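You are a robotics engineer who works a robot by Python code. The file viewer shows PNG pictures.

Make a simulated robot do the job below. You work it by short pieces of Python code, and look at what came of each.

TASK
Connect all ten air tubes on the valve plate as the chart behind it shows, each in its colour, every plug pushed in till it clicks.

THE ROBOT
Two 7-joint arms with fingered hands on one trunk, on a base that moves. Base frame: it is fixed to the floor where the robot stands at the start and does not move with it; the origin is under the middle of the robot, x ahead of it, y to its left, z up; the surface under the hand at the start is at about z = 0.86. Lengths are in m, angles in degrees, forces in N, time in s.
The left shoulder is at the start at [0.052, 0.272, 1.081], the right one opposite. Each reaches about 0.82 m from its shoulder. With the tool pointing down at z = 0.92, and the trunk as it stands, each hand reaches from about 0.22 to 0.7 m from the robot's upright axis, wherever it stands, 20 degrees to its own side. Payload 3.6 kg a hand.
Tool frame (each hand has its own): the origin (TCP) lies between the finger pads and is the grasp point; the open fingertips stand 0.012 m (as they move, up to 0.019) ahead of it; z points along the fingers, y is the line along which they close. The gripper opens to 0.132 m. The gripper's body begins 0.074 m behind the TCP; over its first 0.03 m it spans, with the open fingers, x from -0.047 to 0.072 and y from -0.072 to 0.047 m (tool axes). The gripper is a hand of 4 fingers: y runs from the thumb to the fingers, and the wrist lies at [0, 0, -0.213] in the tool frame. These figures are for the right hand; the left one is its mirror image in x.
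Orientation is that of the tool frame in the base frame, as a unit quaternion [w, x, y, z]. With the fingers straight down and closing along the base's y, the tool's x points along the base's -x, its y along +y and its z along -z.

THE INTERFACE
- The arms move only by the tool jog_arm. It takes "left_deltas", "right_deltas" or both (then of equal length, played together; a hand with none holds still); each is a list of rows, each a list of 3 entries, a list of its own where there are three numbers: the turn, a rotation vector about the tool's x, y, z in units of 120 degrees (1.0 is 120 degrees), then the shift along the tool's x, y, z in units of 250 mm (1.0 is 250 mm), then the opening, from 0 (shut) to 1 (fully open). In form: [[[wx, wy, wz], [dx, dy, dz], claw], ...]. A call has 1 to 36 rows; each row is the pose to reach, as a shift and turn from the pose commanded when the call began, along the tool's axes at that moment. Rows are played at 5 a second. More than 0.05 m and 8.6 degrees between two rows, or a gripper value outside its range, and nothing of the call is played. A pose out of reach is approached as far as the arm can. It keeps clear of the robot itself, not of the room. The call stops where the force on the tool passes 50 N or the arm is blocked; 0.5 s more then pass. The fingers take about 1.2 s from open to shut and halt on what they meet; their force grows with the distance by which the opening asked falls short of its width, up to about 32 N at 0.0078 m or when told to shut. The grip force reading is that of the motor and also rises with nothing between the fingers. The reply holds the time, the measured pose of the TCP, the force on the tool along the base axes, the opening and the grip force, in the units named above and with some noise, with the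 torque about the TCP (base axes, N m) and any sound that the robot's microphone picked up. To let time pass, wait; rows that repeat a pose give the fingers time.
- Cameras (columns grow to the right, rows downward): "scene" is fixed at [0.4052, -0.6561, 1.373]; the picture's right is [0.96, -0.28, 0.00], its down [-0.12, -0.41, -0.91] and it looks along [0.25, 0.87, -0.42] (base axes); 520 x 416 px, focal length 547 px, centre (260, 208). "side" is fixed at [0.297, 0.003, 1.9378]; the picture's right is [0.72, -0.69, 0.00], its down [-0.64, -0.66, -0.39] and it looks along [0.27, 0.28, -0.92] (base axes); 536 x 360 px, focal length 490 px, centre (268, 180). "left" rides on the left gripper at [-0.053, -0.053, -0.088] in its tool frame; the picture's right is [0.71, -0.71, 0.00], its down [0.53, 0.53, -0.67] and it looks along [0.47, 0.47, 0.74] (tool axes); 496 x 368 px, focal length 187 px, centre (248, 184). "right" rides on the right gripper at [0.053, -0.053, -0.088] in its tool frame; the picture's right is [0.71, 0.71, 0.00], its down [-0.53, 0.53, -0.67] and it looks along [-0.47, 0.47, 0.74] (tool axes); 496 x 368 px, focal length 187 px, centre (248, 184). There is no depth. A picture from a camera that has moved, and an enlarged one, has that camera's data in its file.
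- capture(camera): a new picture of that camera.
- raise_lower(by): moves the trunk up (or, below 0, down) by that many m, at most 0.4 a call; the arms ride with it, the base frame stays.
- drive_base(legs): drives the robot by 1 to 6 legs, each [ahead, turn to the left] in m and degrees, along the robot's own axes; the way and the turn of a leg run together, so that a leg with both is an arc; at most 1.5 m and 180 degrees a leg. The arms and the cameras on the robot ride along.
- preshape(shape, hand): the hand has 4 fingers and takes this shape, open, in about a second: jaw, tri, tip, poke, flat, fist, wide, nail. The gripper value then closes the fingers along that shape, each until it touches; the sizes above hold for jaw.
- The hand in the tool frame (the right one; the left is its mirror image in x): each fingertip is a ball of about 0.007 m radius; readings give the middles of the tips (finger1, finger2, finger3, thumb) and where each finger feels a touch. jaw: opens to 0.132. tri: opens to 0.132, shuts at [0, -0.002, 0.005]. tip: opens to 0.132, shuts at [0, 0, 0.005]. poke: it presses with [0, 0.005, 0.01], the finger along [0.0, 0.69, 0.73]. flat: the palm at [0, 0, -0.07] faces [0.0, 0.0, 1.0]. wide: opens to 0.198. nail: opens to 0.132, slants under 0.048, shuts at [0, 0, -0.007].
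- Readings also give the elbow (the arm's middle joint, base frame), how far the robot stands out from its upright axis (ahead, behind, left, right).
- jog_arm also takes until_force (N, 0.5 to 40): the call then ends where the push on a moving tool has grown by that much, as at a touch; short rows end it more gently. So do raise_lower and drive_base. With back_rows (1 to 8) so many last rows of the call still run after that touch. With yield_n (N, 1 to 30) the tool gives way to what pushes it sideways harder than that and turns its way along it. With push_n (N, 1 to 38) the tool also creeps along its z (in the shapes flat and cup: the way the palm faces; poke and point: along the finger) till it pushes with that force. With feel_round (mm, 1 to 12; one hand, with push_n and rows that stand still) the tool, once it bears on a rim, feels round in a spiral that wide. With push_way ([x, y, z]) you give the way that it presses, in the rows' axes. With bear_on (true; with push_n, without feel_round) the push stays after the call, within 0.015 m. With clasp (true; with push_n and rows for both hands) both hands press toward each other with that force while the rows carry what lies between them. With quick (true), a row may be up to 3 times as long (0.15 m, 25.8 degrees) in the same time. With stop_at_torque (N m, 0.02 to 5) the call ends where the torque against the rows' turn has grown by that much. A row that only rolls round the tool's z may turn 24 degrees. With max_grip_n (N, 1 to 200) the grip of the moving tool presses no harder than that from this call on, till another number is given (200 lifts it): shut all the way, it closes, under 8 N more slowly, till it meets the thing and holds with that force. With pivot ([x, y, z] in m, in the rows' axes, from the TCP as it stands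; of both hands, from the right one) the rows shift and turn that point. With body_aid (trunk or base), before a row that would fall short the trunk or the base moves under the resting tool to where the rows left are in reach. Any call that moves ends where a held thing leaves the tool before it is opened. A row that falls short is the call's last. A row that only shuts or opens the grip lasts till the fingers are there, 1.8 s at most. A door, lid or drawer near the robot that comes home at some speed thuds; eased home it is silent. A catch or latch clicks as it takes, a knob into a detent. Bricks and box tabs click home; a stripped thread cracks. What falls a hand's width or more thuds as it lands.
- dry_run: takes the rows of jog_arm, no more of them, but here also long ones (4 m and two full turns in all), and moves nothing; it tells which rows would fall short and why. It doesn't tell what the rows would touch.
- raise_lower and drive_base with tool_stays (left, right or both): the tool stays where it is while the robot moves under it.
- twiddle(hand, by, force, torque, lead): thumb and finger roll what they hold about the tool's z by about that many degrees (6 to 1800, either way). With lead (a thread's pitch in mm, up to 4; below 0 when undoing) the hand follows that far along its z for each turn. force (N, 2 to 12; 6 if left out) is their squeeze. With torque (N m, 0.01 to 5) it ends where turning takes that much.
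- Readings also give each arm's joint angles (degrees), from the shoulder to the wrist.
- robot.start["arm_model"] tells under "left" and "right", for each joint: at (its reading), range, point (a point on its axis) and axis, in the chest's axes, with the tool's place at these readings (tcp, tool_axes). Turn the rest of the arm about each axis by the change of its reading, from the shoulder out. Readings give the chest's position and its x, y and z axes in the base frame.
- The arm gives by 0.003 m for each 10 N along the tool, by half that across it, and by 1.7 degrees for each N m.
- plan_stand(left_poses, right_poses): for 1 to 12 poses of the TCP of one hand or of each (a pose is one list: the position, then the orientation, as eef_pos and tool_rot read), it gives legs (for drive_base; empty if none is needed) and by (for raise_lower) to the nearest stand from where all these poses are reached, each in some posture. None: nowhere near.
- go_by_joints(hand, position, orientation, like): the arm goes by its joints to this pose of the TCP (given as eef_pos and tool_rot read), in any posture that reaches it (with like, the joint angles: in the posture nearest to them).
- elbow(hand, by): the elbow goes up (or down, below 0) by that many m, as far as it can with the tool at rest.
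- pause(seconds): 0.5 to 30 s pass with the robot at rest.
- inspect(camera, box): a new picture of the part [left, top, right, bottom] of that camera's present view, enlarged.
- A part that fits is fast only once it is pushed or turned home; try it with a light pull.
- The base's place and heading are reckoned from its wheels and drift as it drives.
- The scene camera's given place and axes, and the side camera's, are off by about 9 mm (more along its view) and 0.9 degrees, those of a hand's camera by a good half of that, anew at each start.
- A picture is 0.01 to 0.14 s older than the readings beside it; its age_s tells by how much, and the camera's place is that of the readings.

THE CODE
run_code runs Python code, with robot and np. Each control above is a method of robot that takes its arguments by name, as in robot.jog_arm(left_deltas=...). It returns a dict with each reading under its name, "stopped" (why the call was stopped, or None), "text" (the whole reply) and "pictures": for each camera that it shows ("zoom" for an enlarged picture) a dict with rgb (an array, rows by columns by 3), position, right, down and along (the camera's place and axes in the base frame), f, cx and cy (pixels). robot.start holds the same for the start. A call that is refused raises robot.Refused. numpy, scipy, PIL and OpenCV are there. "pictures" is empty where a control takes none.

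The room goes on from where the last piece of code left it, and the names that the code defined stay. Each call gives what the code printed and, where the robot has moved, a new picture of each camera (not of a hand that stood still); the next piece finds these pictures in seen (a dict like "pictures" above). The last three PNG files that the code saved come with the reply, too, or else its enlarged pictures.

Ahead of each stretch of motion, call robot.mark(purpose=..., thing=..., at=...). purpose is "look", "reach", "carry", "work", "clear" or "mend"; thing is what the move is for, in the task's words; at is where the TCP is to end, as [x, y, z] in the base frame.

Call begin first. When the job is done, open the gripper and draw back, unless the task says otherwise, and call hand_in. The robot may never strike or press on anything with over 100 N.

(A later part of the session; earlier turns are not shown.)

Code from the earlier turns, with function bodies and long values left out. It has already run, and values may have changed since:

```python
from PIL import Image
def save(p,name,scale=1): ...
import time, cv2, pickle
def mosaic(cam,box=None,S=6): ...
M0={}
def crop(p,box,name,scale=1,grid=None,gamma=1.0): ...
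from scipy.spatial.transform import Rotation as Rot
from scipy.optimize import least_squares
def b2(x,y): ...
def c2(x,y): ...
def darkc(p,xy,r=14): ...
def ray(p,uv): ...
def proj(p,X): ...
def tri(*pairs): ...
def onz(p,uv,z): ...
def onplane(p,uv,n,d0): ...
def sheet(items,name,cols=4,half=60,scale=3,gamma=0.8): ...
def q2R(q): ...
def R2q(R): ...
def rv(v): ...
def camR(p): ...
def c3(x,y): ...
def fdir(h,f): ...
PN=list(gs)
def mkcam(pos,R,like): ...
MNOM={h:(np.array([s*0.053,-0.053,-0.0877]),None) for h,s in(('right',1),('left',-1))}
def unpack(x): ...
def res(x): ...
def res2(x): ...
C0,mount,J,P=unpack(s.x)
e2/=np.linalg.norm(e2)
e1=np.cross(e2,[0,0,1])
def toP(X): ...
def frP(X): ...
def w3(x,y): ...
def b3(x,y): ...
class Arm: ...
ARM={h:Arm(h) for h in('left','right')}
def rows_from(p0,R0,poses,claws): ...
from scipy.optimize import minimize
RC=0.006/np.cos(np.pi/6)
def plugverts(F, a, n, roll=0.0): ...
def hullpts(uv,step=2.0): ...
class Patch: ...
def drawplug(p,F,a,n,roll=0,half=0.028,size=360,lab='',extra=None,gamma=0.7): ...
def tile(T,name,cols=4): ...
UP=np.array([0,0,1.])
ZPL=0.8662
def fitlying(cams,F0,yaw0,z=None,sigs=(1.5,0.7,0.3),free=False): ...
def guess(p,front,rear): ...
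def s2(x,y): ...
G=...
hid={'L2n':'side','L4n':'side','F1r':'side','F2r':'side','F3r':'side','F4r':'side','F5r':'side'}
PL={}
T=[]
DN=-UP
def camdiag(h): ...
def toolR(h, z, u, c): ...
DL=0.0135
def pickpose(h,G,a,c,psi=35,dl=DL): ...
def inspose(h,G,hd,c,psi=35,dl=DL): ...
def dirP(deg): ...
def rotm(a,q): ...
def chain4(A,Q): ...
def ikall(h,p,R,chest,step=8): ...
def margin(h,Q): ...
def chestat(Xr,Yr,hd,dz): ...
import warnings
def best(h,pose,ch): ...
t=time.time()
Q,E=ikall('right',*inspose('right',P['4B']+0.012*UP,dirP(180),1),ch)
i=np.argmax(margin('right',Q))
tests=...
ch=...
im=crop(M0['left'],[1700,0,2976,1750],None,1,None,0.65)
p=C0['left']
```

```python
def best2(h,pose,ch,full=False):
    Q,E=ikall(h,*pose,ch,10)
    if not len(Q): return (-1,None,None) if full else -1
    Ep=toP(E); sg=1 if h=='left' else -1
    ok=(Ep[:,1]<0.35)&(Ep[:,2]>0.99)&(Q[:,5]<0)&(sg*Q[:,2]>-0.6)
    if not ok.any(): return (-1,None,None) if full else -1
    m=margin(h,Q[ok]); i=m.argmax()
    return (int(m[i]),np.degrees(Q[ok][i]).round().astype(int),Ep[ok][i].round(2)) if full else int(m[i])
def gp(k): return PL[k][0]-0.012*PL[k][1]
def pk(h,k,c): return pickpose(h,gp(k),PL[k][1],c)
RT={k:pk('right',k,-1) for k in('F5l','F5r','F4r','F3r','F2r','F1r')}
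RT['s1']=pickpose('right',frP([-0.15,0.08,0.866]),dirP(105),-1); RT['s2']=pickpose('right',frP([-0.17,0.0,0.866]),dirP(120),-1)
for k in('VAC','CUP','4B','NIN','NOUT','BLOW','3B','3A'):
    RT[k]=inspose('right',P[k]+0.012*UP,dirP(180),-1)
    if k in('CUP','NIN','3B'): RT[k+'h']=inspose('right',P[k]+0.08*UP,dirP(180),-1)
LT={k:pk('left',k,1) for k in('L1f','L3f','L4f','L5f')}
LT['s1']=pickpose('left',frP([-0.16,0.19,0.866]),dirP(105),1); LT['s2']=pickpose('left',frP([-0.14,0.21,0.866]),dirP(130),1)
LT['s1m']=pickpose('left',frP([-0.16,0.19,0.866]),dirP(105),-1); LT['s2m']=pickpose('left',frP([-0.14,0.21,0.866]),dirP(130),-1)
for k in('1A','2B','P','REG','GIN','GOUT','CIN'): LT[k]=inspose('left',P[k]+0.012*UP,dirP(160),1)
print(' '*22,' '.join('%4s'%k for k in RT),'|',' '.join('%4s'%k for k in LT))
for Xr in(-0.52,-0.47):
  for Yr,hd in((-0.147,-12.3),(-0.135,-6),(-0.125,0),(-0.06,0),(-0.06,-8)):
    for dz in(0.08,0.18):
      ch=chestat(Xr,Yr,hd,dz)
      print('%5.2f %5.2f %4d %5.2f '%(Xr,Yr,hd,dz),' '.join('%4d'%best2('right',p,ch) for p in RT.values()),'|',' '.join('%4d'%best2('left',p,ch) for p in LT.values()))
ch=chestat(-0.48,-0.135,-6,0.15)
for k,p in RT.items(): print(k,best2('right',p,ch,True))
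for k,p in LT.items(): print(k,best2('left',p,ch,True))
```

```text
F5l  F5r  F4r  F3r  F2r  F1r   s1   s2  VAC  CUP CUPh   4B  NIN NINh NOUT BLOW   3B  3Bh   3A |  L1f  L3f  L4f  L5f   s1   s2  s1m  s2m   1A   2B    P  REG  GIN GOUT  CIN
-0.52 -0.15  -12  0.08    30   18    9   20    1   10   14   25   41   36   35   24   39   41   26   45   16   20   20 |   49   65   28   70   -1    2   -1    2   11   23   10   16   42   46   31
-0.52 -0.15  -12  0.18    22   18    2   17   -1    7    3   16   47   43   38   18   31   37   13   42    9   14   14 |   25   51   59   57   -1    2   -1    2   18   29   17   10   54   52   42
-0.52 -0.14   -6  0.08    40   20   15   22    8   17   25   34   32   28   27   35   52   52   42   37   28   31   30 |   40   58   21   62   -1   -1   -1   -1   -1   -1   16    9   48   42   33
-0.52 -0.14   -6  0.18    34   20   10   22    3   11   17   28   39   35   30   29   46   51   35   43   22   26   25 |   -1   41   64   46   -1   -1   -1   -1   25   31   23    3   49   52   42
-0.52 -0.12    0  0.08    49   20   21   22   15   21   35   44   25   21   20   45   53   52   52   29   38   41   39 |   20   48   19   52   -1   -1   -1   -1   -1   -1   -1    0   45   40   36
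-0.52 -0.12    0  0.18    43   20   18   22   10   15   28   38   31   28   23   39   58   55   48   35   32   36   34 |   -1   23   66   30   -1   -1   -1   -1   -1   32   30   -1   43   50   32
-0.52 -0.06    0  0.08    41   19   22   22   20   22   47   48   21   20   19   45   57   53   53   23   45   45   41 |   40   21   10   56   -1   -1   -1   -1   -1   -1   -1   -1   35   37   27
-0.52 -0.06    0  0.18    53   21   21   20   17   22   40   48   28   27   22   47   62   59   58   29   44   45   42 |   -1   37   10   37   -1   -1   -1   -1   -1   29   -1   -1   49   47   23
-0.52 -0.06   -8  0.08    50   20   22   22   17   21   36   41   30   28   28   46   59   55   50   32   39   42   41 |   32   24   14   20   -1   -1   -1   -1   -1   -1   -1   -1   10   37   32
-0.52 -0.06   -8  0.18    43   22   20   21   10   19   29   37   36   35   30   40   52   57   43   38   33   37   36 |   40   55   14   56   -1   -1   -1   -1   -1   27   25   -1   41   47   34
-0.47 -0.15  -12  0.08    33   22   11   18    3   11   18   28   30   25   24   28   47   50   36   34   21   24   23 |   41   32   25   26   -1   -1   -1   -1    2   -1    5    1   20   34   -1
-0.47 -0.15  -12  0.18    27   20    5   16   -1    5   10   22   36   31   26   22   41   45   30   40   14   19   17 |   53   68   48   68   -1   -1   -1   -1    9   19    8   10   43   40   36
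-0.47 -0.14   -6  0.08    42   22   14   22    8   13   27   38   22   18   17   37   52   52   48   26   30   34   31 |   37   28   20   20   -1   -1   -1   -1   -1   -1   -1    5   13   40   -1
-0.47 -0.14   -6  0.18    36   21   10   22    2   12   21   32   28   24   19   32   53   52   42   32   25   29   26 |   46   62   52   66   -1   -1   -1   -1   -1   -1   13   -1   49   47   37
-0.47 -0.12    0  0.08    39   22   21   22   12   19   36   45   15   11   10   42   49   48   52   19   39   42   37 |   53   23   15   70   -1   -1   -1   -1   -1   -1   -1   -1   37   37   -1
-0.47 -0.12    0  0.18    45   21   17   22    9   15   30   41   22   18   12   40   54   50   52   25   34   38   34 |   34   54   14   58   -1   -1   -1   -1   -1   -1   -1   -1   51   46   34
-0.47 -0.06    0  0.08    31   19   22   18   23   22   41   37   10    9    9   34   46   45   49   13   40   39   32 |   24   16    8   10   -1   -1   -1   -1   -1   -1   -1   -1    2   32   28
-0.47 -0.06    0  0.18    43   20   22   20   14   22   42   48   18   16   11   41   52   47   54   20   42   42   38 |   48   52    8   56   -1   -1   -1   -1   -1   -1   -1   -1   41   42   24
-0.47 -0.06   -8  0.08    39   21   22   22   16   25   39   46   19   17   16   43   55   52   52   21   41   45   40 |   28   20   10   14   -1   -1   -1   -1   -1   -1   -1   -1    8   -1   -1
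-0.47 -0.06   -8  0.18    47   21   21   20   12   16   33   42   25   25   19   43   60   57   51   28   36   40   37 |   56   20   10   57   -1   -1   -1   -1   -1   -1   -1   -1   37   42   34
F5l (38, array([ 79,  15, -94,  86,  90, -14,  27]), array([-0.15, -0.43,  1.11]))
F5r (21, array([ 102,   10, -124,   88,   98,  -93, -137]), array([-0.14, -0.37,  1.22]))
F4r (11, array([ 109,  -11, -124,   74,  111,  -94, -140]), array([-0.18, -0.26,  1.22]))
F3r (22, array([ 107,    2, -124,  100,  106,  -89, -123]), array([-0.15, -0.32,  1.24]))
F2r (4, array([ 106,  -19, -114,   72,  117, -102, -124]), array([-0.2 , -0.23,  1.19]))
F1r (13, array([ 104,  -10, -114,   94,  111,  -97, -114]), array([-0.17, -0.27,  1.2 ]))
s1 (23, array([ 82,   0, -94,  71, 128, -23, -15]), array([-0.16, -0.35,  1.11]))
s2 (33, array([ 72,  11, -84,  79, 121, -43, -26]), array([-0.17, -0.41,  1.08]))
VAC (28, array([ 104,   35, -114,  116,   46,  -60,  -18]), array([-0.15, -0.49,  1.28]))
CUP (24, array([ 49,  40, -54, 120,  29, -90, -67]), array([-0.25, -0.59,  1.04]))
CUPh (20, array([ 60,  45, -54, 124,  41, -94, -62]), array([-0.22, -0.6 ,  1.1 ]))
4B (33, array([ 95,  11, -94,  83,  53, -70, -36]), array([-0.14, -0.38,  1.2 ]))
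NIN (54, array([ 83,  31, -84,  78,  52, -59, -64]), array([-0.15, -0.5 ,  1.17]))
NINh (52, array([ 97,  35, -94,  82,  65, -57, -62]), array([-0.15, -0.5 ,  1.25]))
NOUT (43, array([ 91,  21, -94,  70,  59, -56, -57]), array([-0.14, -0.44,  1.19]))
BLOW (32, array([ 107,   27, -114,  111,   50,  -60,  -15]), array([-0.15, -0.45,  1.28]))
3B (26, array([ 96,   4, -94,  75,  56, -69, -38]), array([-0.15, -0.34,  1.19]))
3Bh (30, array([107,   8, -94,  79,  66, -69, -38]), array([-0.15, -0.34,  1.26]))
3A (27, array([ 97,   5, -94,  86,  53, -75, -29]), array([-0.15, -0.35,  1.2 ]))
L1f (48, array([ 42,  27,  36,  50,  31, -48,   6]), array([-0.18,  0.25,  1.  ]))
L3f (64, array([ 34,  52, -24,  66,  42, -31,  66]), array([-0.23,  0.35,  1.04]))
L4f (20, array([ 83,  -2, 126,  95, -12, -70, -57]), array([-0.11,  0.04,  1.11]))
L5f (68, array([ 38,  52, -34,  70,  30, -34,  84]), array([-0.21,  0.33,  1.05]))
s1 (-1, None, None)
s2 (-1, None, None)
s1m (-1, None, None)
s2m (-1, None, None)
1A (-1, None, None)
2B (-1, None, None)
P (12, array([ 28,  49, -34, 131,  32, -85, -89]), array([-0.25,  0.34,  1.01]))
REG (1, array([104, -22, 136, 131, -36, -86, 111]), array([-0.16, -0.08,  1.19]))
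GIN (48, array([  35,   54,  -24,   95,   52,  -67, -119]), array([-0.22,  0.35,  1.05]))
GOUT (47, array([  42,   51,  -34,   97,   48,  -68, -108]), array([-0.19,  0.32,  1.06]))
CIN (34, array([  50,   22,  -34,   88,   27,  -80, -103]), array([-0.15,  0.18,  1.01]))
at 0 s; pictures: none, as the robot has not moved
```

```python
def show(h,pose,ch,lab,n=3):
    Q,E=ikall(h,*pose,ch,12); Ep=toP(E) if len(E) else E
    if not len(Q): print(lab,'none'); return
    ok=(Ep[:,1]<0.36)&(Ep[:,2]>0.98); Q=Q[ok];Ep=Ep[ok]
    out=[]
    for br in(-1,1):
        m=Q[:,5]*br>0
        if m.any():
            i=margin(h,Q[m]).argmax(); out.append('%d %s %s'%(margin(h,Q[m])[i],np.degrees(Q[m][i]).round().astype(int).tolist(),Ep[m][i].round(2).tolist()))
    print(lab,' || '.join(out))
for stand in[(-0.52,-0.12,0,0.12),(-0.52,-0.12,0,0.22),(-0.52,-0.25,0,0.15),(-0.5,-0.2,-15,0.18)]:
    ch=chestat(*stand); print(stand)
    for yw,xy in[(90,(-0.16,0.17)),(110,(-0.16,0.2)),(135,(-0.15,0.24)),(160,(-0.15,0.27)),(180,(-0.13,0.27)),(180,(-0.23,0.3))]:
        for c in(1,-1): show('left',pickpose('left',frP([*xy,0.866]),dirP(yw),c,40),ch,'pick %d c%d'%(yw,c))
    for k in('1A','2B','REG','GIN','CIN'):
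        for hd in (180,):
            for c in(1,-1): show('left',inspose('left',P[k]+0.012*UP,dirP(hd),c),ch,'%s %d c%d'%(k,hd,c))
    show('left',pk('left','L1f',1),ch,'L1f')
```

```text
-0.17, 0.26, 1.24] || 25 [82, 39, -120, 78, -76, 89, 51] [-0.17, 0.26, 1.24]
pick 135 c-1 25 [82, 39, -120, 78, 104, -89, 51] [-0.17, 0.26, 1.24] || 25 [82, 39, -120, 78, -76, 89, -129] [-0.17, 0.26, 1.24]
pick 160 c1 24 [79, 44, -120, 66, 119, -90, -129] [-0.18, 0.29, 1.23] || 24 [79, 44, -120, 66, -61, 90, 51] [-0.18, 0.29, 1.23]
pick 160 c-1 24 [79, 44, -120, 66, 119, -90, 51] [-0.18, 0.29, 1.23] || 24 [79, 44, -120, 66, -61, 90, -129] [-0.18, 0.29, 1.23]
pick 180 c1 20 [76, 42, -120, 50, 133, -94, -127] [-0.19, 0.29, 1.21] || 20 [76, 42, -120, 50, -47, 94, 53] [-0.19, 0.29, 1.21]
pick 180 c-1 20 [76, 42, -120, 50, 133, -94, 53] [-0.19, 0.29, 1.21] || 20 [76, 42, -120, 50, -47, 94, -127] [-0.19, 0.29, 1.21]
pick 180 c1 14 [82, 57, -132, 81, 132, -76, -121] [-0.21, 0.35, 1.26] || 14 [82, -5, 132, 81, 59, 83, -9] [-0.18, 0.08, 1.17]
pick 180 c-1 14 [82, -5, 132, 81, -121, -83, -9] [-0.18, 0.08, 1.17] || 14 [82, 57, -132, 81, -48, 76, -121] [-0.21, 0.35, 1.26]
1A 180 c1 38 [88, 36, -108, 106, 38, -63, -23] [-0.16, 0.23, 1.26] || 18 [78, 38, -96, 106, -146, 69, 148] [-0.17, 0.26, 1.22]
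1A 180 c-1 34 [58, 36, -72, 106, 26, -80, 129] [-0.21, 0.28, 1.13] || 23 [97, 31, -120, 105, -140, 56, -12] [-0.15, 0.2, 1.3]
2B 180 c1 50 [81, 30, -96, 91, 41, -64, -37] [-0.16, 0.21, 1.22] || 24 [81, 30, -96, 91, -139, 64, 143] [-0.16, 0.21, 1.22]
2B 180 c-1 39 [63, 28, -72, 91, 29, -76, 125] [-0.19, 0.23, 1.14] || 29 [90, 28, -108, 91, -135, 57, -28] [-0.15, 0.19, 1.26]
REG 180 c1 31 [21, 33, -24, 112, 17, -82, -97] [-0.36, 0.31, 1.02] || 12 [81, 60, -108, 114, -151, 52, 148] [-0.22, 0.36, 1.27]
REG 180 c-1 31 [21, 33, -24, 112, 17, -82, 83] [-0.36, 0.31, 1.02] || 12 [80, 60, -108, 114, -151, 52, -32] [-0.22, 0.36, 1.27]
GIN 180 c1 66 [64, 46, -72, 72, 48, -49, -81] [-0.21, 0.31, 1.18] || 40 [77, 47, -96, 73, -124, 38, 111] [-0.19, 0.3, 1.23]
GIN 180 c-1 66 [64, 46, -72, 72, 49, -49, 99] [-0.21, 0.31, 1.18] || 40 [77, 47, -96, 73, -124, 38, -69] [-0.19, 0.3, 1.23]
CIN 180 c1 34 [84, 12, -96, 49, 59, -49, -61] [-0.16, 0.11, 1.21] || 34 [84, 12, -96, 49, -121, 49, 119] [-0.16, 0.11, 1.21]
CIN 180 c-1 34 [84, 12, -96, 49, 59, -49, 119] [-0.16, 0.11, 1.21] || 34 [84, 12, -96, 49, -121, 49, -61] [-0.16, 0.11, 1.21]
L1f none
(-0.52, -0.25, 0, 0.15)
pick 90 c1 19 [88, 57, -120, 118, 65, -96, -139] [-0.21, 0.21, 1.22] || 19 [88, 57, -120, 118, -115, 96, 41] [-0.21, 0.21, 1.22]
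pick 90 c-1 19 [88, 57, -120, 118, 66, -96, 41] [-0.21, 0.21, 1.22] || 19 [88, 57, -120, 118, -114, 96, -139] [-0.21, 0.21, 1.22]
pick 110 c1 22 [88, 59, -120, 106, 79, -93, -138] [-0.21, 0.22, 1.23] || 22 [88, 59, -120, 106, -101, 93, 42] [-0.21, 0.22, 1.23]
pick 110 c-1 22 [88, 59, -120, 106, 79, -93, 42] [-0.21, 0.22, 1.23] || 22 [88, 59, -120, 106, -101, 93, -138] [-0.21, 0.22, 1.23]
pick 135 c1 22 [86, 60, -120, 86, 96, -92, -141] [-0.22, 0.22, 1.22] || 22 [86, 60, -120, 86, -84, 92, 39] [-0.22, 0.22, 1.22]
pick 135 c-1 22 [86, 60, -120, 86, 96, -93, 39] [-0.22, 0.22, 1.22] || 22 [86, 60, -120, 86, -84, 93, -141] [-0.22, 0.22, 1.22]
pick 160 c1 19 [82, 60, -120, 66, 112, -96, -143] [-0.22, 0.23, 1.2] || 27 [82, 4, 120, 66, 50, 85, -23] [-0.16, 0.0, 1.12]
pick 160 c-1 27 [82, 4, 120, 66, -130, -85, -23] [-0.16, 0.0, 1.12] || 19 [82, 60, -120, 66, -68, 96, -143] [-0.22, 0.23, 1.2]
pick 180 c1 14 [80, 51, -132, 42, 136, -101, -146] [-0.2, 0.2, 1.18] || 14 [80, 51, -132, 42, -44, 101, 34] [-0.2, 0.2, 1.18]
pick 180 c-1 14 [80, 51, -132, 42, 136, -101, 34] [-0.2, 0.2, 1.18] || 14 [80, 51, -132, 42, -44, 101, -146] [-0.2, 0.2, 1.18]
pick 180 c1 22 [78, 74, -120, 74, 119, -93, -134] [-0.28, 0.28, 1.22] || 25 [78, 11, 120, 74, 56, 89, -22] [-0.17, 0.04, 1.11]
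pick 180 c-1 25 [78, 11, 120, 74, -124, -89, -22] [-0.17, 0.04, 1.11] || 22 [78, 74, -120, 74, -61, 93, -134] [-0.28, 0.28, 1.22]
1A 180 c1 24 [36, 47, -36, 119, 30, -87, -80] [-0.3, 0.23, 1.02] || 23 [81, 65, -96, 120, -140, 61, 138] [-0.23, 0.24, 1.22]
1A 180 c-1 24 [36, 47, -36, 119, 30, -87, 100] [-0.3, 0.23, 1.02] || 23 [81, 65, -96, 120, -140, 60, -42] [-0.23, 0.24, 1.22]
2B 180 c1 35 [58, 50, -60, 108, 38, -76, -65] [-0.23, 0.21, 1.1] || 29 [94, 54, -108, 109, -134, 53, 143] [-0.19, 0.18, 1.25]
2B 180 c-1 35 [58, 50, -60, 108, 38, -76, 115] [-0.23, 0.21, 1.1] || 30 [94, 54, -108, 109, -134, 53, -37] [-0.19, 0.18, 1.25]
REG 180 c1 29 [18, 55, -12, 114, 41, -76, -102] [-0.39, 0.28, 1.03] || 29 [23, 66, -24, 115, -135, 68, 88] [-0.38, 0.31, 1.08]
REG 180 c-1 29 [18, 55, -12, 114, 41, -76, 78] [-0.39, 0.28, 1.03] || 29 [23, 66, -24, 115, -135, 67, -92] [-0.38, 0.31, 1.08]
GIN 180 c1 70 [67, 63, -72, 74, 68, -44, -100] [-0.25, 0.25, 1.17] || 56 [73, 64, -84, 74, -107, 39, 82] [-0.24, 0.25, 1.19]
GIN 180 c-1 70 [67, 63, -72, 74, 69, -44, 80] [-0.25, 0.25, 1.17] || 57 [73, 64, -84, 74, -107, 39, -98] [-0.24, 0.25, 1.19]
CIN 180 c1 58 [81, 39, -84, 76, 54, -56, -67] [-0.17, 0.12, 1.17] || 43 [88, 39, -96, 76, -120, 50, 118] [-0.16, 0.11, 1.2]
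CIN 180 c-1 58 [81, 39, -84, 76, 54, -56, 113] [-0.17, 0.12, 1.17] || 43 [88, 39, -96, 76, -120, 50, -62] [-0.16, 0.11, 1.2]
L1f none
(-0.5, -0.2, -15, 0.18)
pick 90 c1 15 [75, 64, -120, 129, 64, -98, -119] [-0.1, 0.21, 1.22] || 15 [75, 64, -120, 129, -116, 98, 61] [-0.1, 0.21, 1.22]
pick 90 c-1 15 [75, 64, -120, 129, 64, -98, 61] [-0.1, 0.21, 1.22] || 15 [75, 64, -120, 129, -116, 98, -119] [-0.1, 0.21, 1.22]
pick 110 c1 23 [77, 71, -120, 121, 76, -91, -119] [-0.12, 0.24, 1.24] || 23 [77, 71, -120, 121, -104, 91, 61] [-0.12, 0.24, 1.24]
pick 110 c-1 23 [77, 71, -120, 121, 76, -91, 61] [-0.12, 0.24, 1.24] || 23 [77, 71, -120, 121, -104, 91, -119] [-0.12, 0.24, 1.24]
pick 135 c1 27 [77, 77, -120, 106, 93, -85, -125] [-0.14, 0.26, 1.25] || 27 [77, 77, -120, 106, -87, 85, 55] [-0.14, 0.26, 1.25]
pick 135 c-1 27 [77, 77, -120, 106, 93, -85, 55] [-0.14, 0.26, 1.25] || 27 [77, 77, -120, 106, -87, 85, -125] [-0.14, 0.26, 1.25]
pick 160 c1 27 [74, 81, -120, 91, 110, -84, -128] [-0.16, 0.28, 1.25] || 27 [74, 81, -120, 91, -70, 84, 52] [-0.16, 0.28, 1.25]
pick 160 c-1 27 [74, 81, -120, 91, 110, -84, 52] [-0.16, 0.28, 1.25] || 27 [74, 81, -120, 91, -70, 84, -128] [-0.16, 0.28, 1.25]
pick 180 c1 27 [71, 80, -120, 77, 127, -86, -129] [-0.16, 0.28, 1.24] || 27 [71, 80, -120, 77, -53, 86, 51] [-0.16, 0.28, 1.24]
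pick 180 c-1 27 [71, 80, -120, 77, 127, -86, 51] [-0.16, 0.28, 1.24] || 27 [71, 80, -120, 77, -53, 86, -129] [-0.16, 0.28, 1.24]
pick 180 c1 35 [56, 95, -108, 96, 115, -80, -124] [-0.23, 0.33, 1.26] || 35 [56, 95, -108, 96, -65, 80, 56] [-0.23, 0.33, 1.26]
pick 180 c-1 35 [56, 95, -108, 96, 115, -80, 56] [-0.23, 0.33, 1.26] || 35 [56, 95, -108, 96, -65, 80, -124] [-0.23, 0.33, 1.26]
1A 180 c1 10 [13, 45, -24, 133, 17, -95, -75] [-0.26, 0.25, 1.01] || 9 [40, 70, -60, 135, -153, 82, 137] [-0.18, 0.28, 1.14]
1A 180 c-1 10 [13, 45, -24, 133, 17, -95, 105] [-0.26, 0.25, 1.01] || 9 [89, 70, -120, 135, -154, 66, -11] [-0.11, 0.22, 1.28]
2B 180 c1 20 [28, 48, -36, 123, 22, -92, -67] [-0.2, 0.23, 1.04] || 17 [75, 67, -96, 124, -146, 70, 153] [-0.11, 0.22, 1.23]
2B 180 c-1 20 [28, 48, -36, 123, 22, -92, 113] [-0.2, 0.23, 1.04] || 18 [85, 65, -108, 124, -146, 66, -20] [-0.1, 0.2, 1.26]
REG 180 c1 13 [-12, 63, 0, 131, 33, -71, -84] [-0.35, 0.34, 1.09] || 13 [-12, 63, 0, 131, -147, 71, 96] [-0.35, 0.34, 1.09]
REG 180 c-1 13 [-12, 63, 0, 131, 33, -71, 96] [-0.35, 0.34, 1.09] || 13 [-12, 63, 0, 131, -147, 71, -84] [-0.35, 0.34, 1.09]
GIN 180 c1 46 [17, 61, -12, 98, 42, -66, -99] [-0.24, 0.3, 1.08] || 35 [43, 84, -60, 99, -129, 44, 106] [-0.2, 0.31, 1.21]
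GIN 180 c-1 46 [17, 61, -12, 98, 43, -66, 81] [-0.24, 0.3, 1.08] || 35 [43, 84, -60, 99, -129, 44, -74] [-0.2, 0.31, 1.21]
CIN 180 c1 46 [81, 55, -96, 97, 46, -59, -40] [-0.08, 0.16, 1.23] || 30 [81, 55, -96, 97, -134, 59, 140] [-0.08, 0.16, 1.23]
CIN 180 c-1 44 [64, 54, -72, 97, 40, -69, 127] [-0.1, 0.18, 1.16] || 32 [89, 54, -108, 97, -132, 53, -34] [-0.07, 0.14, 1.26]
L1f 20 [48, 41, 84, 23, 16, -46, -28] [-0.14, 0.2, 1.09] || 20 [48, 63, -84, 23, 12, 23, 142] [-0.15, 0.25, 1.13]
at 0 s; pictures: none, as the robot has not moved
```

```python
def best2(h,pose,ch,full=False):
    Q,E=ikall(h,*pose,ch,10)
    if not len(Q): return (-1,None,None) if full else -1
    Ep=toP(E)
    ok=(Ep[:,1]<0.33)&(Ep[:,2]>1.0)&(Q[:,5]<0)&(Q[:,2]<0.3)
    if not ok.any(): return (-1,None,None) if full else -1
    m=margin(h,Q[ok]); i=m.argmax()
    return (int(m[i]),np.degrees(Q[ok][i]).round().astype(int),Ep[ok][i].round(2)) if full else int(m[i])
LT={k:pk('left',k,1) for k in('L1f','L3f','L4f','L5f')}
LT['L1f']=pickpose('left',gp('L1f'),dirP(6),1)
LT['L5n']=pk('left','L5n',1)
LT['s1']=pickpose('left',frP([-0.16,0.19,0.866]),dirP(105),1); LT['s2']=pickpose('left',frP([-0.14,0.21,0.866]),dirP(130),1)
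for k in('1A','2B','P','REG','GIN','GOUT','CIN'): LT[k]=inspose('left',P[k]+0.012*UP,dirP(180),1)
for k in('F2r','F1r','F4r'): LT[k]=pk('left',k,1)
print(' '*22,' '.join('%4s'%k for k in RT),'|',' '.join('%4s'%k for k in LT))
for Xr in(-0.52,-0.48):
  for Yr,hd in((-0.135,-6),(-0.125,0),(-0.17,0),(-0.17,5),(-0.21,6)):
    for dz in(0.06,0.14):
      ch=chestat(Xr,Yr,hd,dz)
      print('%5.2f %5.2f %4d %5.2f '%(Xr,Yr,hd,dz),' '.join('%4d'%best2('right',p,ch) for p in RT.values()),'|',' '.join('%4d'%best2('left',p,ch) for p in LT.values()))
```

```text
F5l  F5r  F4r  F3r  F2r  F1r   s1   s2  VAC  CUP CUPh   4B  NIN NINh NOUT BLOW   3B  3Bh   3A |  L1f  L3f  L4f  L5f  L5n   s1   s2   1A   2B    P  REG  GIN GOUT  CIN  F2r  F1r  F4r
-0.52 -0.14   -6  0.06    42   20   16   22    9   18   27   35   32   28   28   36   53   52   43   36   29   32   31 |   47   22   -1   64   12   17   15   19   32   16    2   42   51   52   10   13   30
-0.52 -0.14   -6  0.14    37   20   12   22    5   15   21   31   36   32   28   32   49   53   38   40   24   28   27 |   33   50    2   55   16   20   20   22   36   20   12   52   55   52   19   22   38
-0.52 -0.12    0  0.06    48   19   21   22   16   23   36   45   24   21   21   45   52   52   52   28   39   42   40 |   34   50   -1   55   11   18   14   26   40   23   12   52   55   47   17   19   38
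-0.52 -0.12    0  0.14    46   20   20   22   12   16   31   40   28   24   21   42   57   53   51   32   35   38   36 |   -1   38    2   42   12   20   19   30   44   27   12   62   60   42   25   28   46
-0.52 -0.17    0  0.06    43   19   17   22    9   18   28   37   29   23   23   38   52   52   47   33   30   33   32 |   -1   42    2   49    9   16   13   22   36   20   12   60   58   52   12   13   32
-0.52 -0.17    0  0.14    38   20   13   22    5   15   22   33   32   27   24   33   54   52   43   37   26   30   28 |   -1   23   68   35   12   19   19   26   39   24   22   64   62   50   21   22   41
-0.52 -0.17    5  0.06    49   19   19   22   13   22   34   44   23   18   18   42   52   52   52   28   37   40   38 |   -1   24   10   35    4   17   13   28   42   26   22   62   59   46   17   17   38
-0.52 -0.17    5  0.14    45   20   18   22   10   17   29   39   27   22   18   40   53   52   52   32   33   37   34 |   -1   -1   64   -1    6   20   17   32   46   30   22   64   62   41   25   26   46
-0.52 -0.21    6  0.06    44   19   16   22    8   17   28   38   27   20   20   38   52   50   51   33   31   34   32 |   -1   -1   66   -1    2   16   12   27   40   26   27   62   62   50   15   14   35
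-0.52 -0.21    6  0.14    39   19   13   22    4   14   22   34   31   24   21   34   52   52   46   36   26   30   28 |   -1   -1   57   -1    0   20   17   31   44   30   32   65   62   46   24   23   43
-0.48 -0.14   -6  0.06    43   22   15   22    8   15   28   37   23   19   19   38   52   52   48   28   31   34   32 |    2    2   -1   15   12   17   17   11   24    8   -1   22   40   49    4    9   23
-0.48 -0.14   -6  0.14    38   21   11   22    4   13   23   34   27   23   19   34   54   52   44   31   27   31   28 |   54   12   -1   69   21   21   22   15   27   12    2   36   44   51   13   17   31
-0.48 -0.12    0  0.06    39   21   22   22   14   21   37   46   16   12   12   42   51   51   52   20   40   42   39 |    2    2   -1   19   13   20   17   18   32   15    2   32   48   51   10   14   30
-0.48 -0.12    0  0.14    47   21   19   22   11   19   32   43   20   16   13   41   53   52   52   24   36   40   36 |   44   57   -1   61   18   21   21   22   35   19   12   38   52   47   19   23   38
-0.48 -0.17    0  0.06    44   22   15   22    7   14   29   39   21   15   15   39   52   51   51   26   32   35   32 |   47   42    2   66   12   17   15   14   27   12    2   48   47   52    5    9   24
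-0.48 -0.17    0  0.14    39   21   12   22    3   12   24   35   24   19   15   35   52   52   47   30   28   31   28 |   32   50   12   57   16   19   21   18   31   16   12   52   51   52   15   17   33
-0.48 -0.17    5  0.06    41   22   21   22   12   18   35   44   16   10   10   42   48   48   49   21   38   40   36 |   33   51    2   57   11   18   15   20   32   17   12   55   54   51   10   12   30
-0.48 -0.17    5  0.14    45   22   17   22    8   16   30   41   20   14   10   39   52   48   52   24   34   38   33 |   -1   38   12   45   12   20   19   23   36   21   12   59   58   46   19   20   38
-0.48 -0.21    6  0.06    44   22   15   22    6   13   29   40   20   13   12   39   49   47   48   26   32   35   32 |   -1   39   29   49    8   16   14   18   30   17   18   58   56   52    8    8   27
-0.48 -0.21    6  0.14    39   22   12   22    2   10   24   35   23   17   13   35   52   50   50   29   28   31   27 |   -1   12   70   34   12   19   19   22   34   21   23   62   60   51   17   16   35
at 0 s; pictures: none, as the robot has not moved
```

```python
LOG=[]
def note(r,hs=('left','right')):
    global LAST; LAST=r; LOG.append({k:v for k,v in r.items() if k!='pictures'})
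robot.mark(purpose='reach',thing='air tubes at the valve plate',at=[0.594,0.107,1.268])
r=robot.raise_lower(by=0.10); note(r); print(r['stopped'],r['chest position'],r['chest axes'],r['right_eef_pos'],r['left_eef_pos'],r['stands out'])
r=robot.drive_base(legs=[[0.185,9.3]]); note(r); print(r['text'])
```

```text
None [0.0083, 0.0, 1.1473] [[0.9995, 0.0, -0.0302], [0.0, 1.0, -0.0002], [0.0302, 0.0002, 0.9995]] [0.4207, 0.0239, 1.266] [0.3586, 0.456, 1.324] [0.5, 0.25, 0.536, 0.345]
time_s: 3.9
left_eef_pos: [0.4627, 0.5173, 1.3232]
left_tool_rot: [-0.001, -0.08, 0.997, 0.0]
left_wrist_force: [0.2, 0.4, -0.3]
left_torque: [0.0, -0.02, 0.0]
left_width: 0.1318
left_gripper_force: 0.2
left_shape: jaw
left_fingertips: [[-0.0732, 0.0001, 0.0045], [-0.0005, 0.0732, 0.0044], [0.0731, -0.0005, 0.005], [0.0001, -0.0729, 0.0051]]
left_joint angles: [137.7, 15.1, 95.1, 75.1, -130.4, -115.2, 17.6]
left_elbow: [0.4022, 0.2714, 1.3982]
right_eef_pos: [0.5921, 0.1016, 1.268]
right_tool_rot: [-0.001, -0.079, 0.997, 0.0]
right_wrist_force: [-0.5, 0.4, -0.9]
right_torque: [-0.01, -0.03, -0.02]
right_width: 0.1318
right_gripper_force: 0.0
right_shape: jaw
right_fingertips: [[0.0719, 0.0004, 0.0052], [-0.0004, 0.0717, 0.0054], [-0.072, -0.0005, 0.0051], [-0.0001, -0.0732, 0.0054]]
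right_joint angles: [125.3, 19.3, -63.0, 51.0, 112.6, -115.4, -22.2]
right_elbow: [0.5071, -0.1424, 1.3477]
trunk travel left (down, up): [-0.424, 0.251]
robot x, y, heading: [0.1819, 0.0112, 9.5]
stands out: [0.499, 0.255, 0.537, 0.345]
chest position: [0.1904, 0.0117, 1.1472]
chest axes: [[0.9867, 0.16, -0.0297], [-0.1601, 0.9871, -0.0002], [0.0293, 0.005, 0.9996]]
at 4 s; pictures: scene, right, left, side
```

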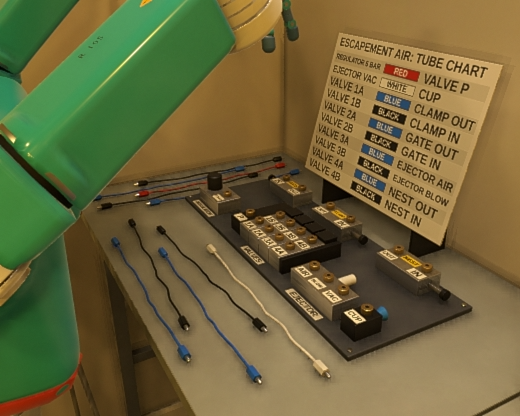

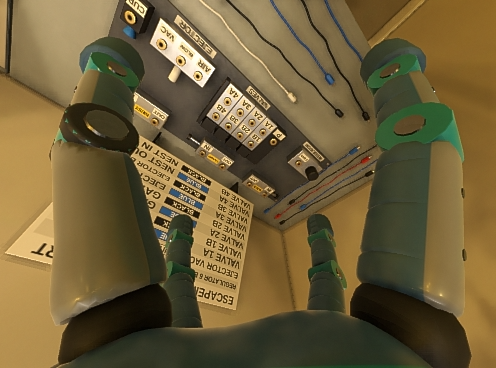

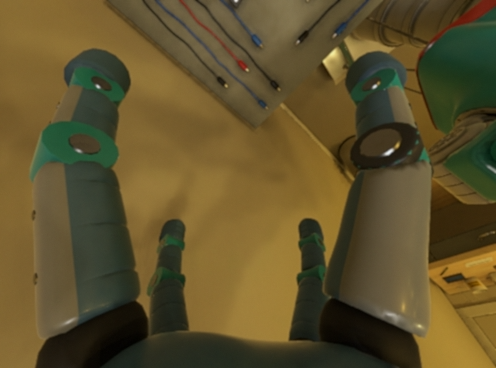

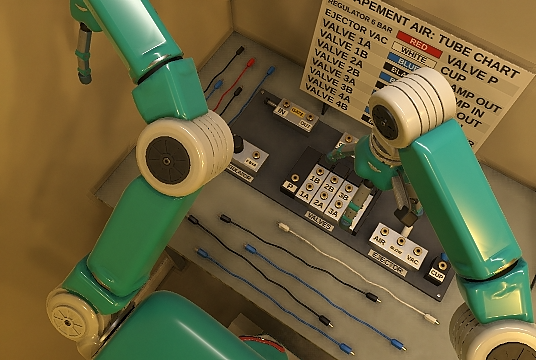

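```python
# TS: reckoned base frame = TS * world (world = frame of the first calibration)
TS=[np.zeros(3),np.eye(3)]; MOUNT={h:(mount[h][0].copy(),mount[h][1].copy()) for h in mount}; MOUNT0={h:MOUNT[h] for h in MOUNT}
CTR=frP([0,-0.1,0.9])
def w2b(p,R=None): 
    q=CTR+TS[0]+TS[1]@(np.asarray(p)-CTR); return q if R is None else (q,TS[1]@R)
def b2w(p,R=None):
    q=CTR+TS[1].T@(np.asarray(p)-CTR-TS[0]); return q if R is None else (q,TS[1].T@R)
def reading(h,r=None):
    r=LAST if r is None else r; return np.array(r[h+'_eef_pos']),q2R(r[h+'_tool_rot'])
def toolfrompic(h,pic):
    R=camR(pic)@MNOM[h][1].T; return np.array(pic['position'])-R@MNOM[h][0],R
def handcam(h,pic,T):
    p,R=b2w(*T); return mkcam(p+R@MOUNT[h][0],R@MOUNT[h][1],pic)
def fixedcam(c,pic): return mkcam(C0[c]['position'],camR(C0[c]),pic)
def findholes(p,names=None,win=0.006,minang=0.25):
    out={}; H,W=p['rgb'].shape[:2]
    for k in(names or PN):
        d=P[k]-p['position']; dist=np.linalg.norm(d)
        if d@p['along']<0.02 or -d[2]/dist<minang: continue
        c=proj(p,P[k])
        if not(30<c[0]<W-30 and 30<c[1]<H-30): continue
        # rectify onto the plane of the port tops, 10 px a mm
        n=int((win+0.009)*1e4); g=np.arange(-n,n+1)/1e4; X=P[k]+g[None,:,None]*e1+g[:,None,None]*e2
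        uv=(proj(p,X)-0.5).astype(np.float32); im=cv2.remap(p['rgb'],uv[...,0],uv[...,1],cv2.INTER_LINEAR).astype(np.float32)
        gr_=np.sqrt(im[...,:2].mean(2)); t=np.arange(-68,69)/10; rr=np.hypot(t[None],t[:,None]); tm=np.clip((rr-2.6)/0.5,0,1).astype(np.float32); mk=(rr<6.0).astype(np.float32)
        S=cv2.matchTemplate(gr_,tm,cv2.TM_CCOEFF_NORMED,mask=mk); S[~np.isfinite(S)]=0
        j,i=np.unravel_index(S.argmax(),S.shape); sc=S[j,i]
        if 0<j<S.shape[0]-1 and 0<i<S.shape[1]-1:
            di=0.5*(S[j,i-1]-S[j,i+1])/(S[j,i-1]-2*sc+S[j,i+1]); dj=0.5*(S[j-1,i]-S[j+1,i])/(S[j-1,i]-2*sc+S[j+1,i])
            ring=im[j:j+137,i:i+137][(rr>4)&(rr<6)].mean(0)
            if sc>0.85 and ring[0]>1.8*ring[2]: out[k]=proj(p,P[k]+(i+di+68-n)/1e4*e1+(j+dj+68-n)/1e4*e2)
    return out
def pnp(p,ob):
    ks=list(ob); X=np.array([P[k] for k in ks]); U=np.array([ob[k] for k in ks]); R0=camR(p)
    f=lambda x:mkcam(p['position']+x[:3],rv(x[3:])@R0,p)
    s=least_squares(lambda x:np.r_[(proj(f(x),X)-U).ravel()/0.5,x[:3]/0.004,x[3:]/0.015],np.zeros(6),x_scale=0.001,loss='soft_l1'); return f(s.x),s.x,np.abs(s.fun[:-6]).max()*0.5
def handview(h,names=None,pad=12):
    pic=robot.capture(camera=h)['pictures'][h]; T=reading(h); c=handcam(h,pic,T)
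    uv=np.array([proj(c,P[k]) for k in(names or PN) if (P[k]-c['position'])@c['along']>0.02]); uv=uv[(uv[:,0]>0)&(uv[:,0]<496)&(uv[:,1]>0)&(uv[:,1]<368)]
    box=[max(0,uv[:,0].min()-pad),max(0,uv[:,1].min()-pad),min(496,uv[:,0].max()+pad),min(368,uv[:,1].max()+pad)] if len(uv) else [200,100,280,160]
    m=mosaic(h,[int(v) for v in box]); return m
m=handview('right'); T=reading('right'); c=handcam('right',m,T); ob=findholes(c,win=0.012); print(list(ob))
c2_,x,e=pnp(c,ob); print(x.round(4),e)
Tp=toolfrompic('right',m); print(Tp[0]-T[0],np.degrees(Rot.from_matrix(Tp[1]@T[1].T).as_rotvec()))
sheet([(m,ob[k],k) for k in ob],'a.png',6,40,3)
VIEWS=[dict(h='right',T=T,Tp=Tp,ob=ob,pic={k:m[k] for k in('f','cx','cy')},stand=1)]
mL=mosaic('left',[100,0,370,130]); crop(mL,[600,0,2220,780],'b.png',0.8,100,0.8)
```

```text
['REG', 'GIN', 'GOUT', 'COUT', 'CIN', 'NOUT', 'P', '1B', '2B']
[ 0.0027 -0.0027 -0.0002  0.0013 -0.002  -0.0017] 0.1878369099772499
[-0.00167213 -0.00094182 -0.00046237] [ 0.0610611  -0.09150188  0.12176587]
at 4 s; pictures: a.png, b.png
```

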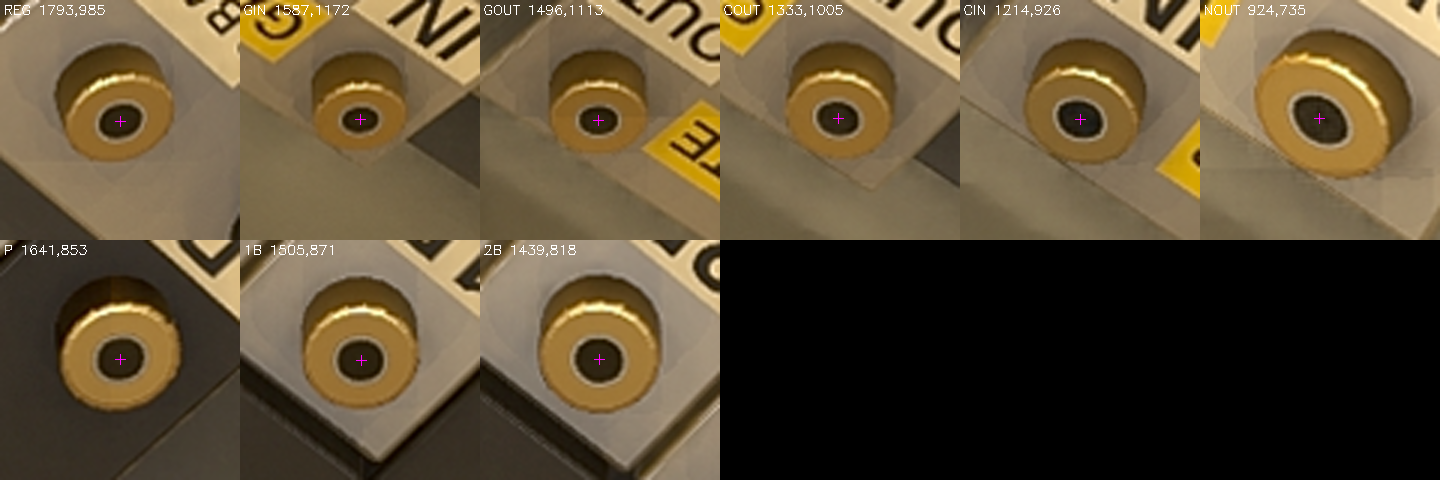

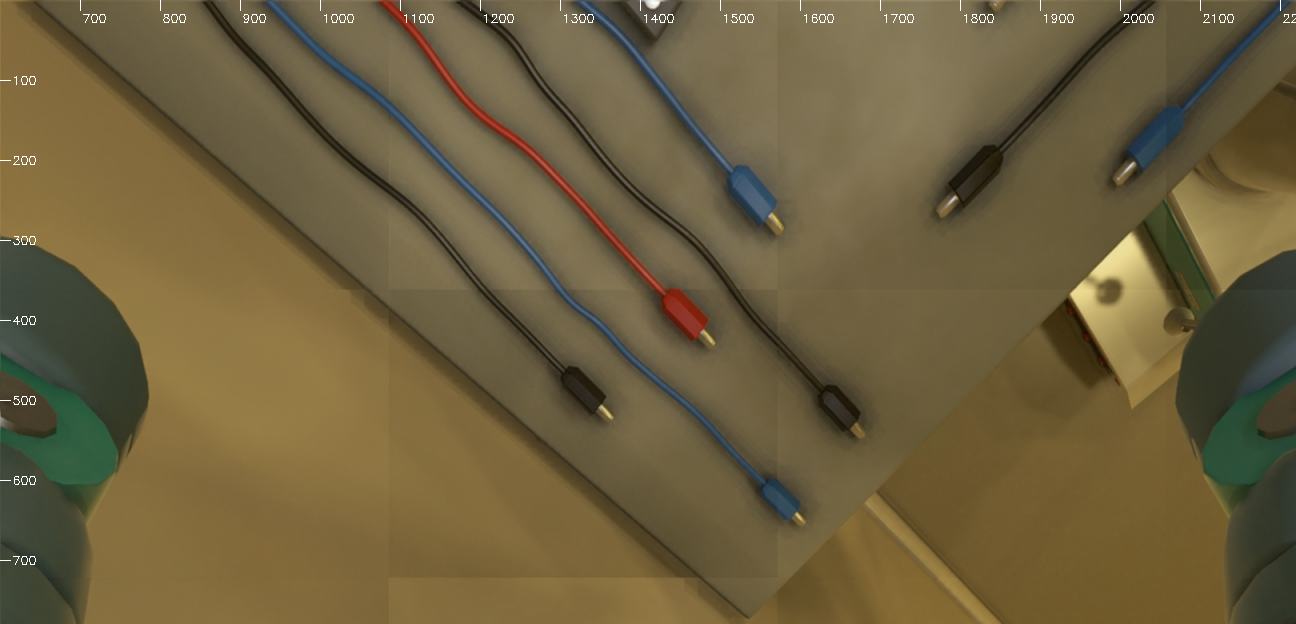

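```python
rng=np.random.default_rng(0)
def cmdpose(h,n=8,verbose=False):
    D=[]
    for i in range(n):
        w=np.array([0,0,np.pi*0.45*(1 if i%2 else -1)*(i%4>1)])+rng.normal(size=3)*0.03; d=rng.normal(size=3)*0.004
        r=robot.dry_run(**{h+'_deltas':[[list(w/np.radians(120)),list(d/0.25),1.0]]}); D.append((rv(w),d,np.array(r[h+' fingertips at the last pose, as now bent (base frame)'])))
    p0,R0=reading(h); tips=np.array(LAST[h+'_fingertips'])
    def f(x):
        R=rv(x[3:6])@R0; tp=tips+x[6:].reshape(4,3)
        return np.r_[np.ravel([p0+x[:3]+(R@(d+tp@W.T).T).T-Y for W,d,Y in D])/0.0003,x[6:]/0.0004]
    s=least_squares(f,np.zeros(18),x_scale=0.001)
    if verbose: print(s.x[:3].round(4),np.degrees(s.x[3:6]).round(2),s.x[6:].round(4),np.abs(s.fun[:-12]).max()*0.3)
    return p0+s.x[:3],rv(s.x[3:6])@R0
t=time.time()
for i in range(2): cmdpose('right',8,True)
print(time.time()-t)
def chest(r=None):
    r=LAST if r is None else r; U,_,Vt=np.linalg.svd(np.array(r['chest axes']).T); return np.array(r['chest position']),U@Vt
def fkread(h,r=None):
    r=LAST if r is None else r; cp,cR=chest(r); p,R,_,_=ARM[h].fk(np.radians(r[h+'_joint angles'])); return cp+cR@p,cR@R
print(fkread('right')[0]-reading('right')[0])
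```

```text
[-0.0012 -0.0015  0.0014] [-0.02 -0.09  0.2 ] [-0.     -0.0003  0.0002  0.0001  0.0002 -0.0001 -0.      0.0003  0.0001
  0.0003  0.0002 -0.    ] 0.5621289536988927
[-0.0012 -0.0015  0.0014] [-0.03 -0.06  0.33] [ 0.0001  0.      0.      0.0002  0.0004  0.0001  0.0001  0.0003  0.0002
  0.0006  0.0002 -0.0002] 0.6574986604264144
2.3129358291625977
[-0.00035632 -0.00109693  0.00216185]
at 4 s; pictures: scene, side
```

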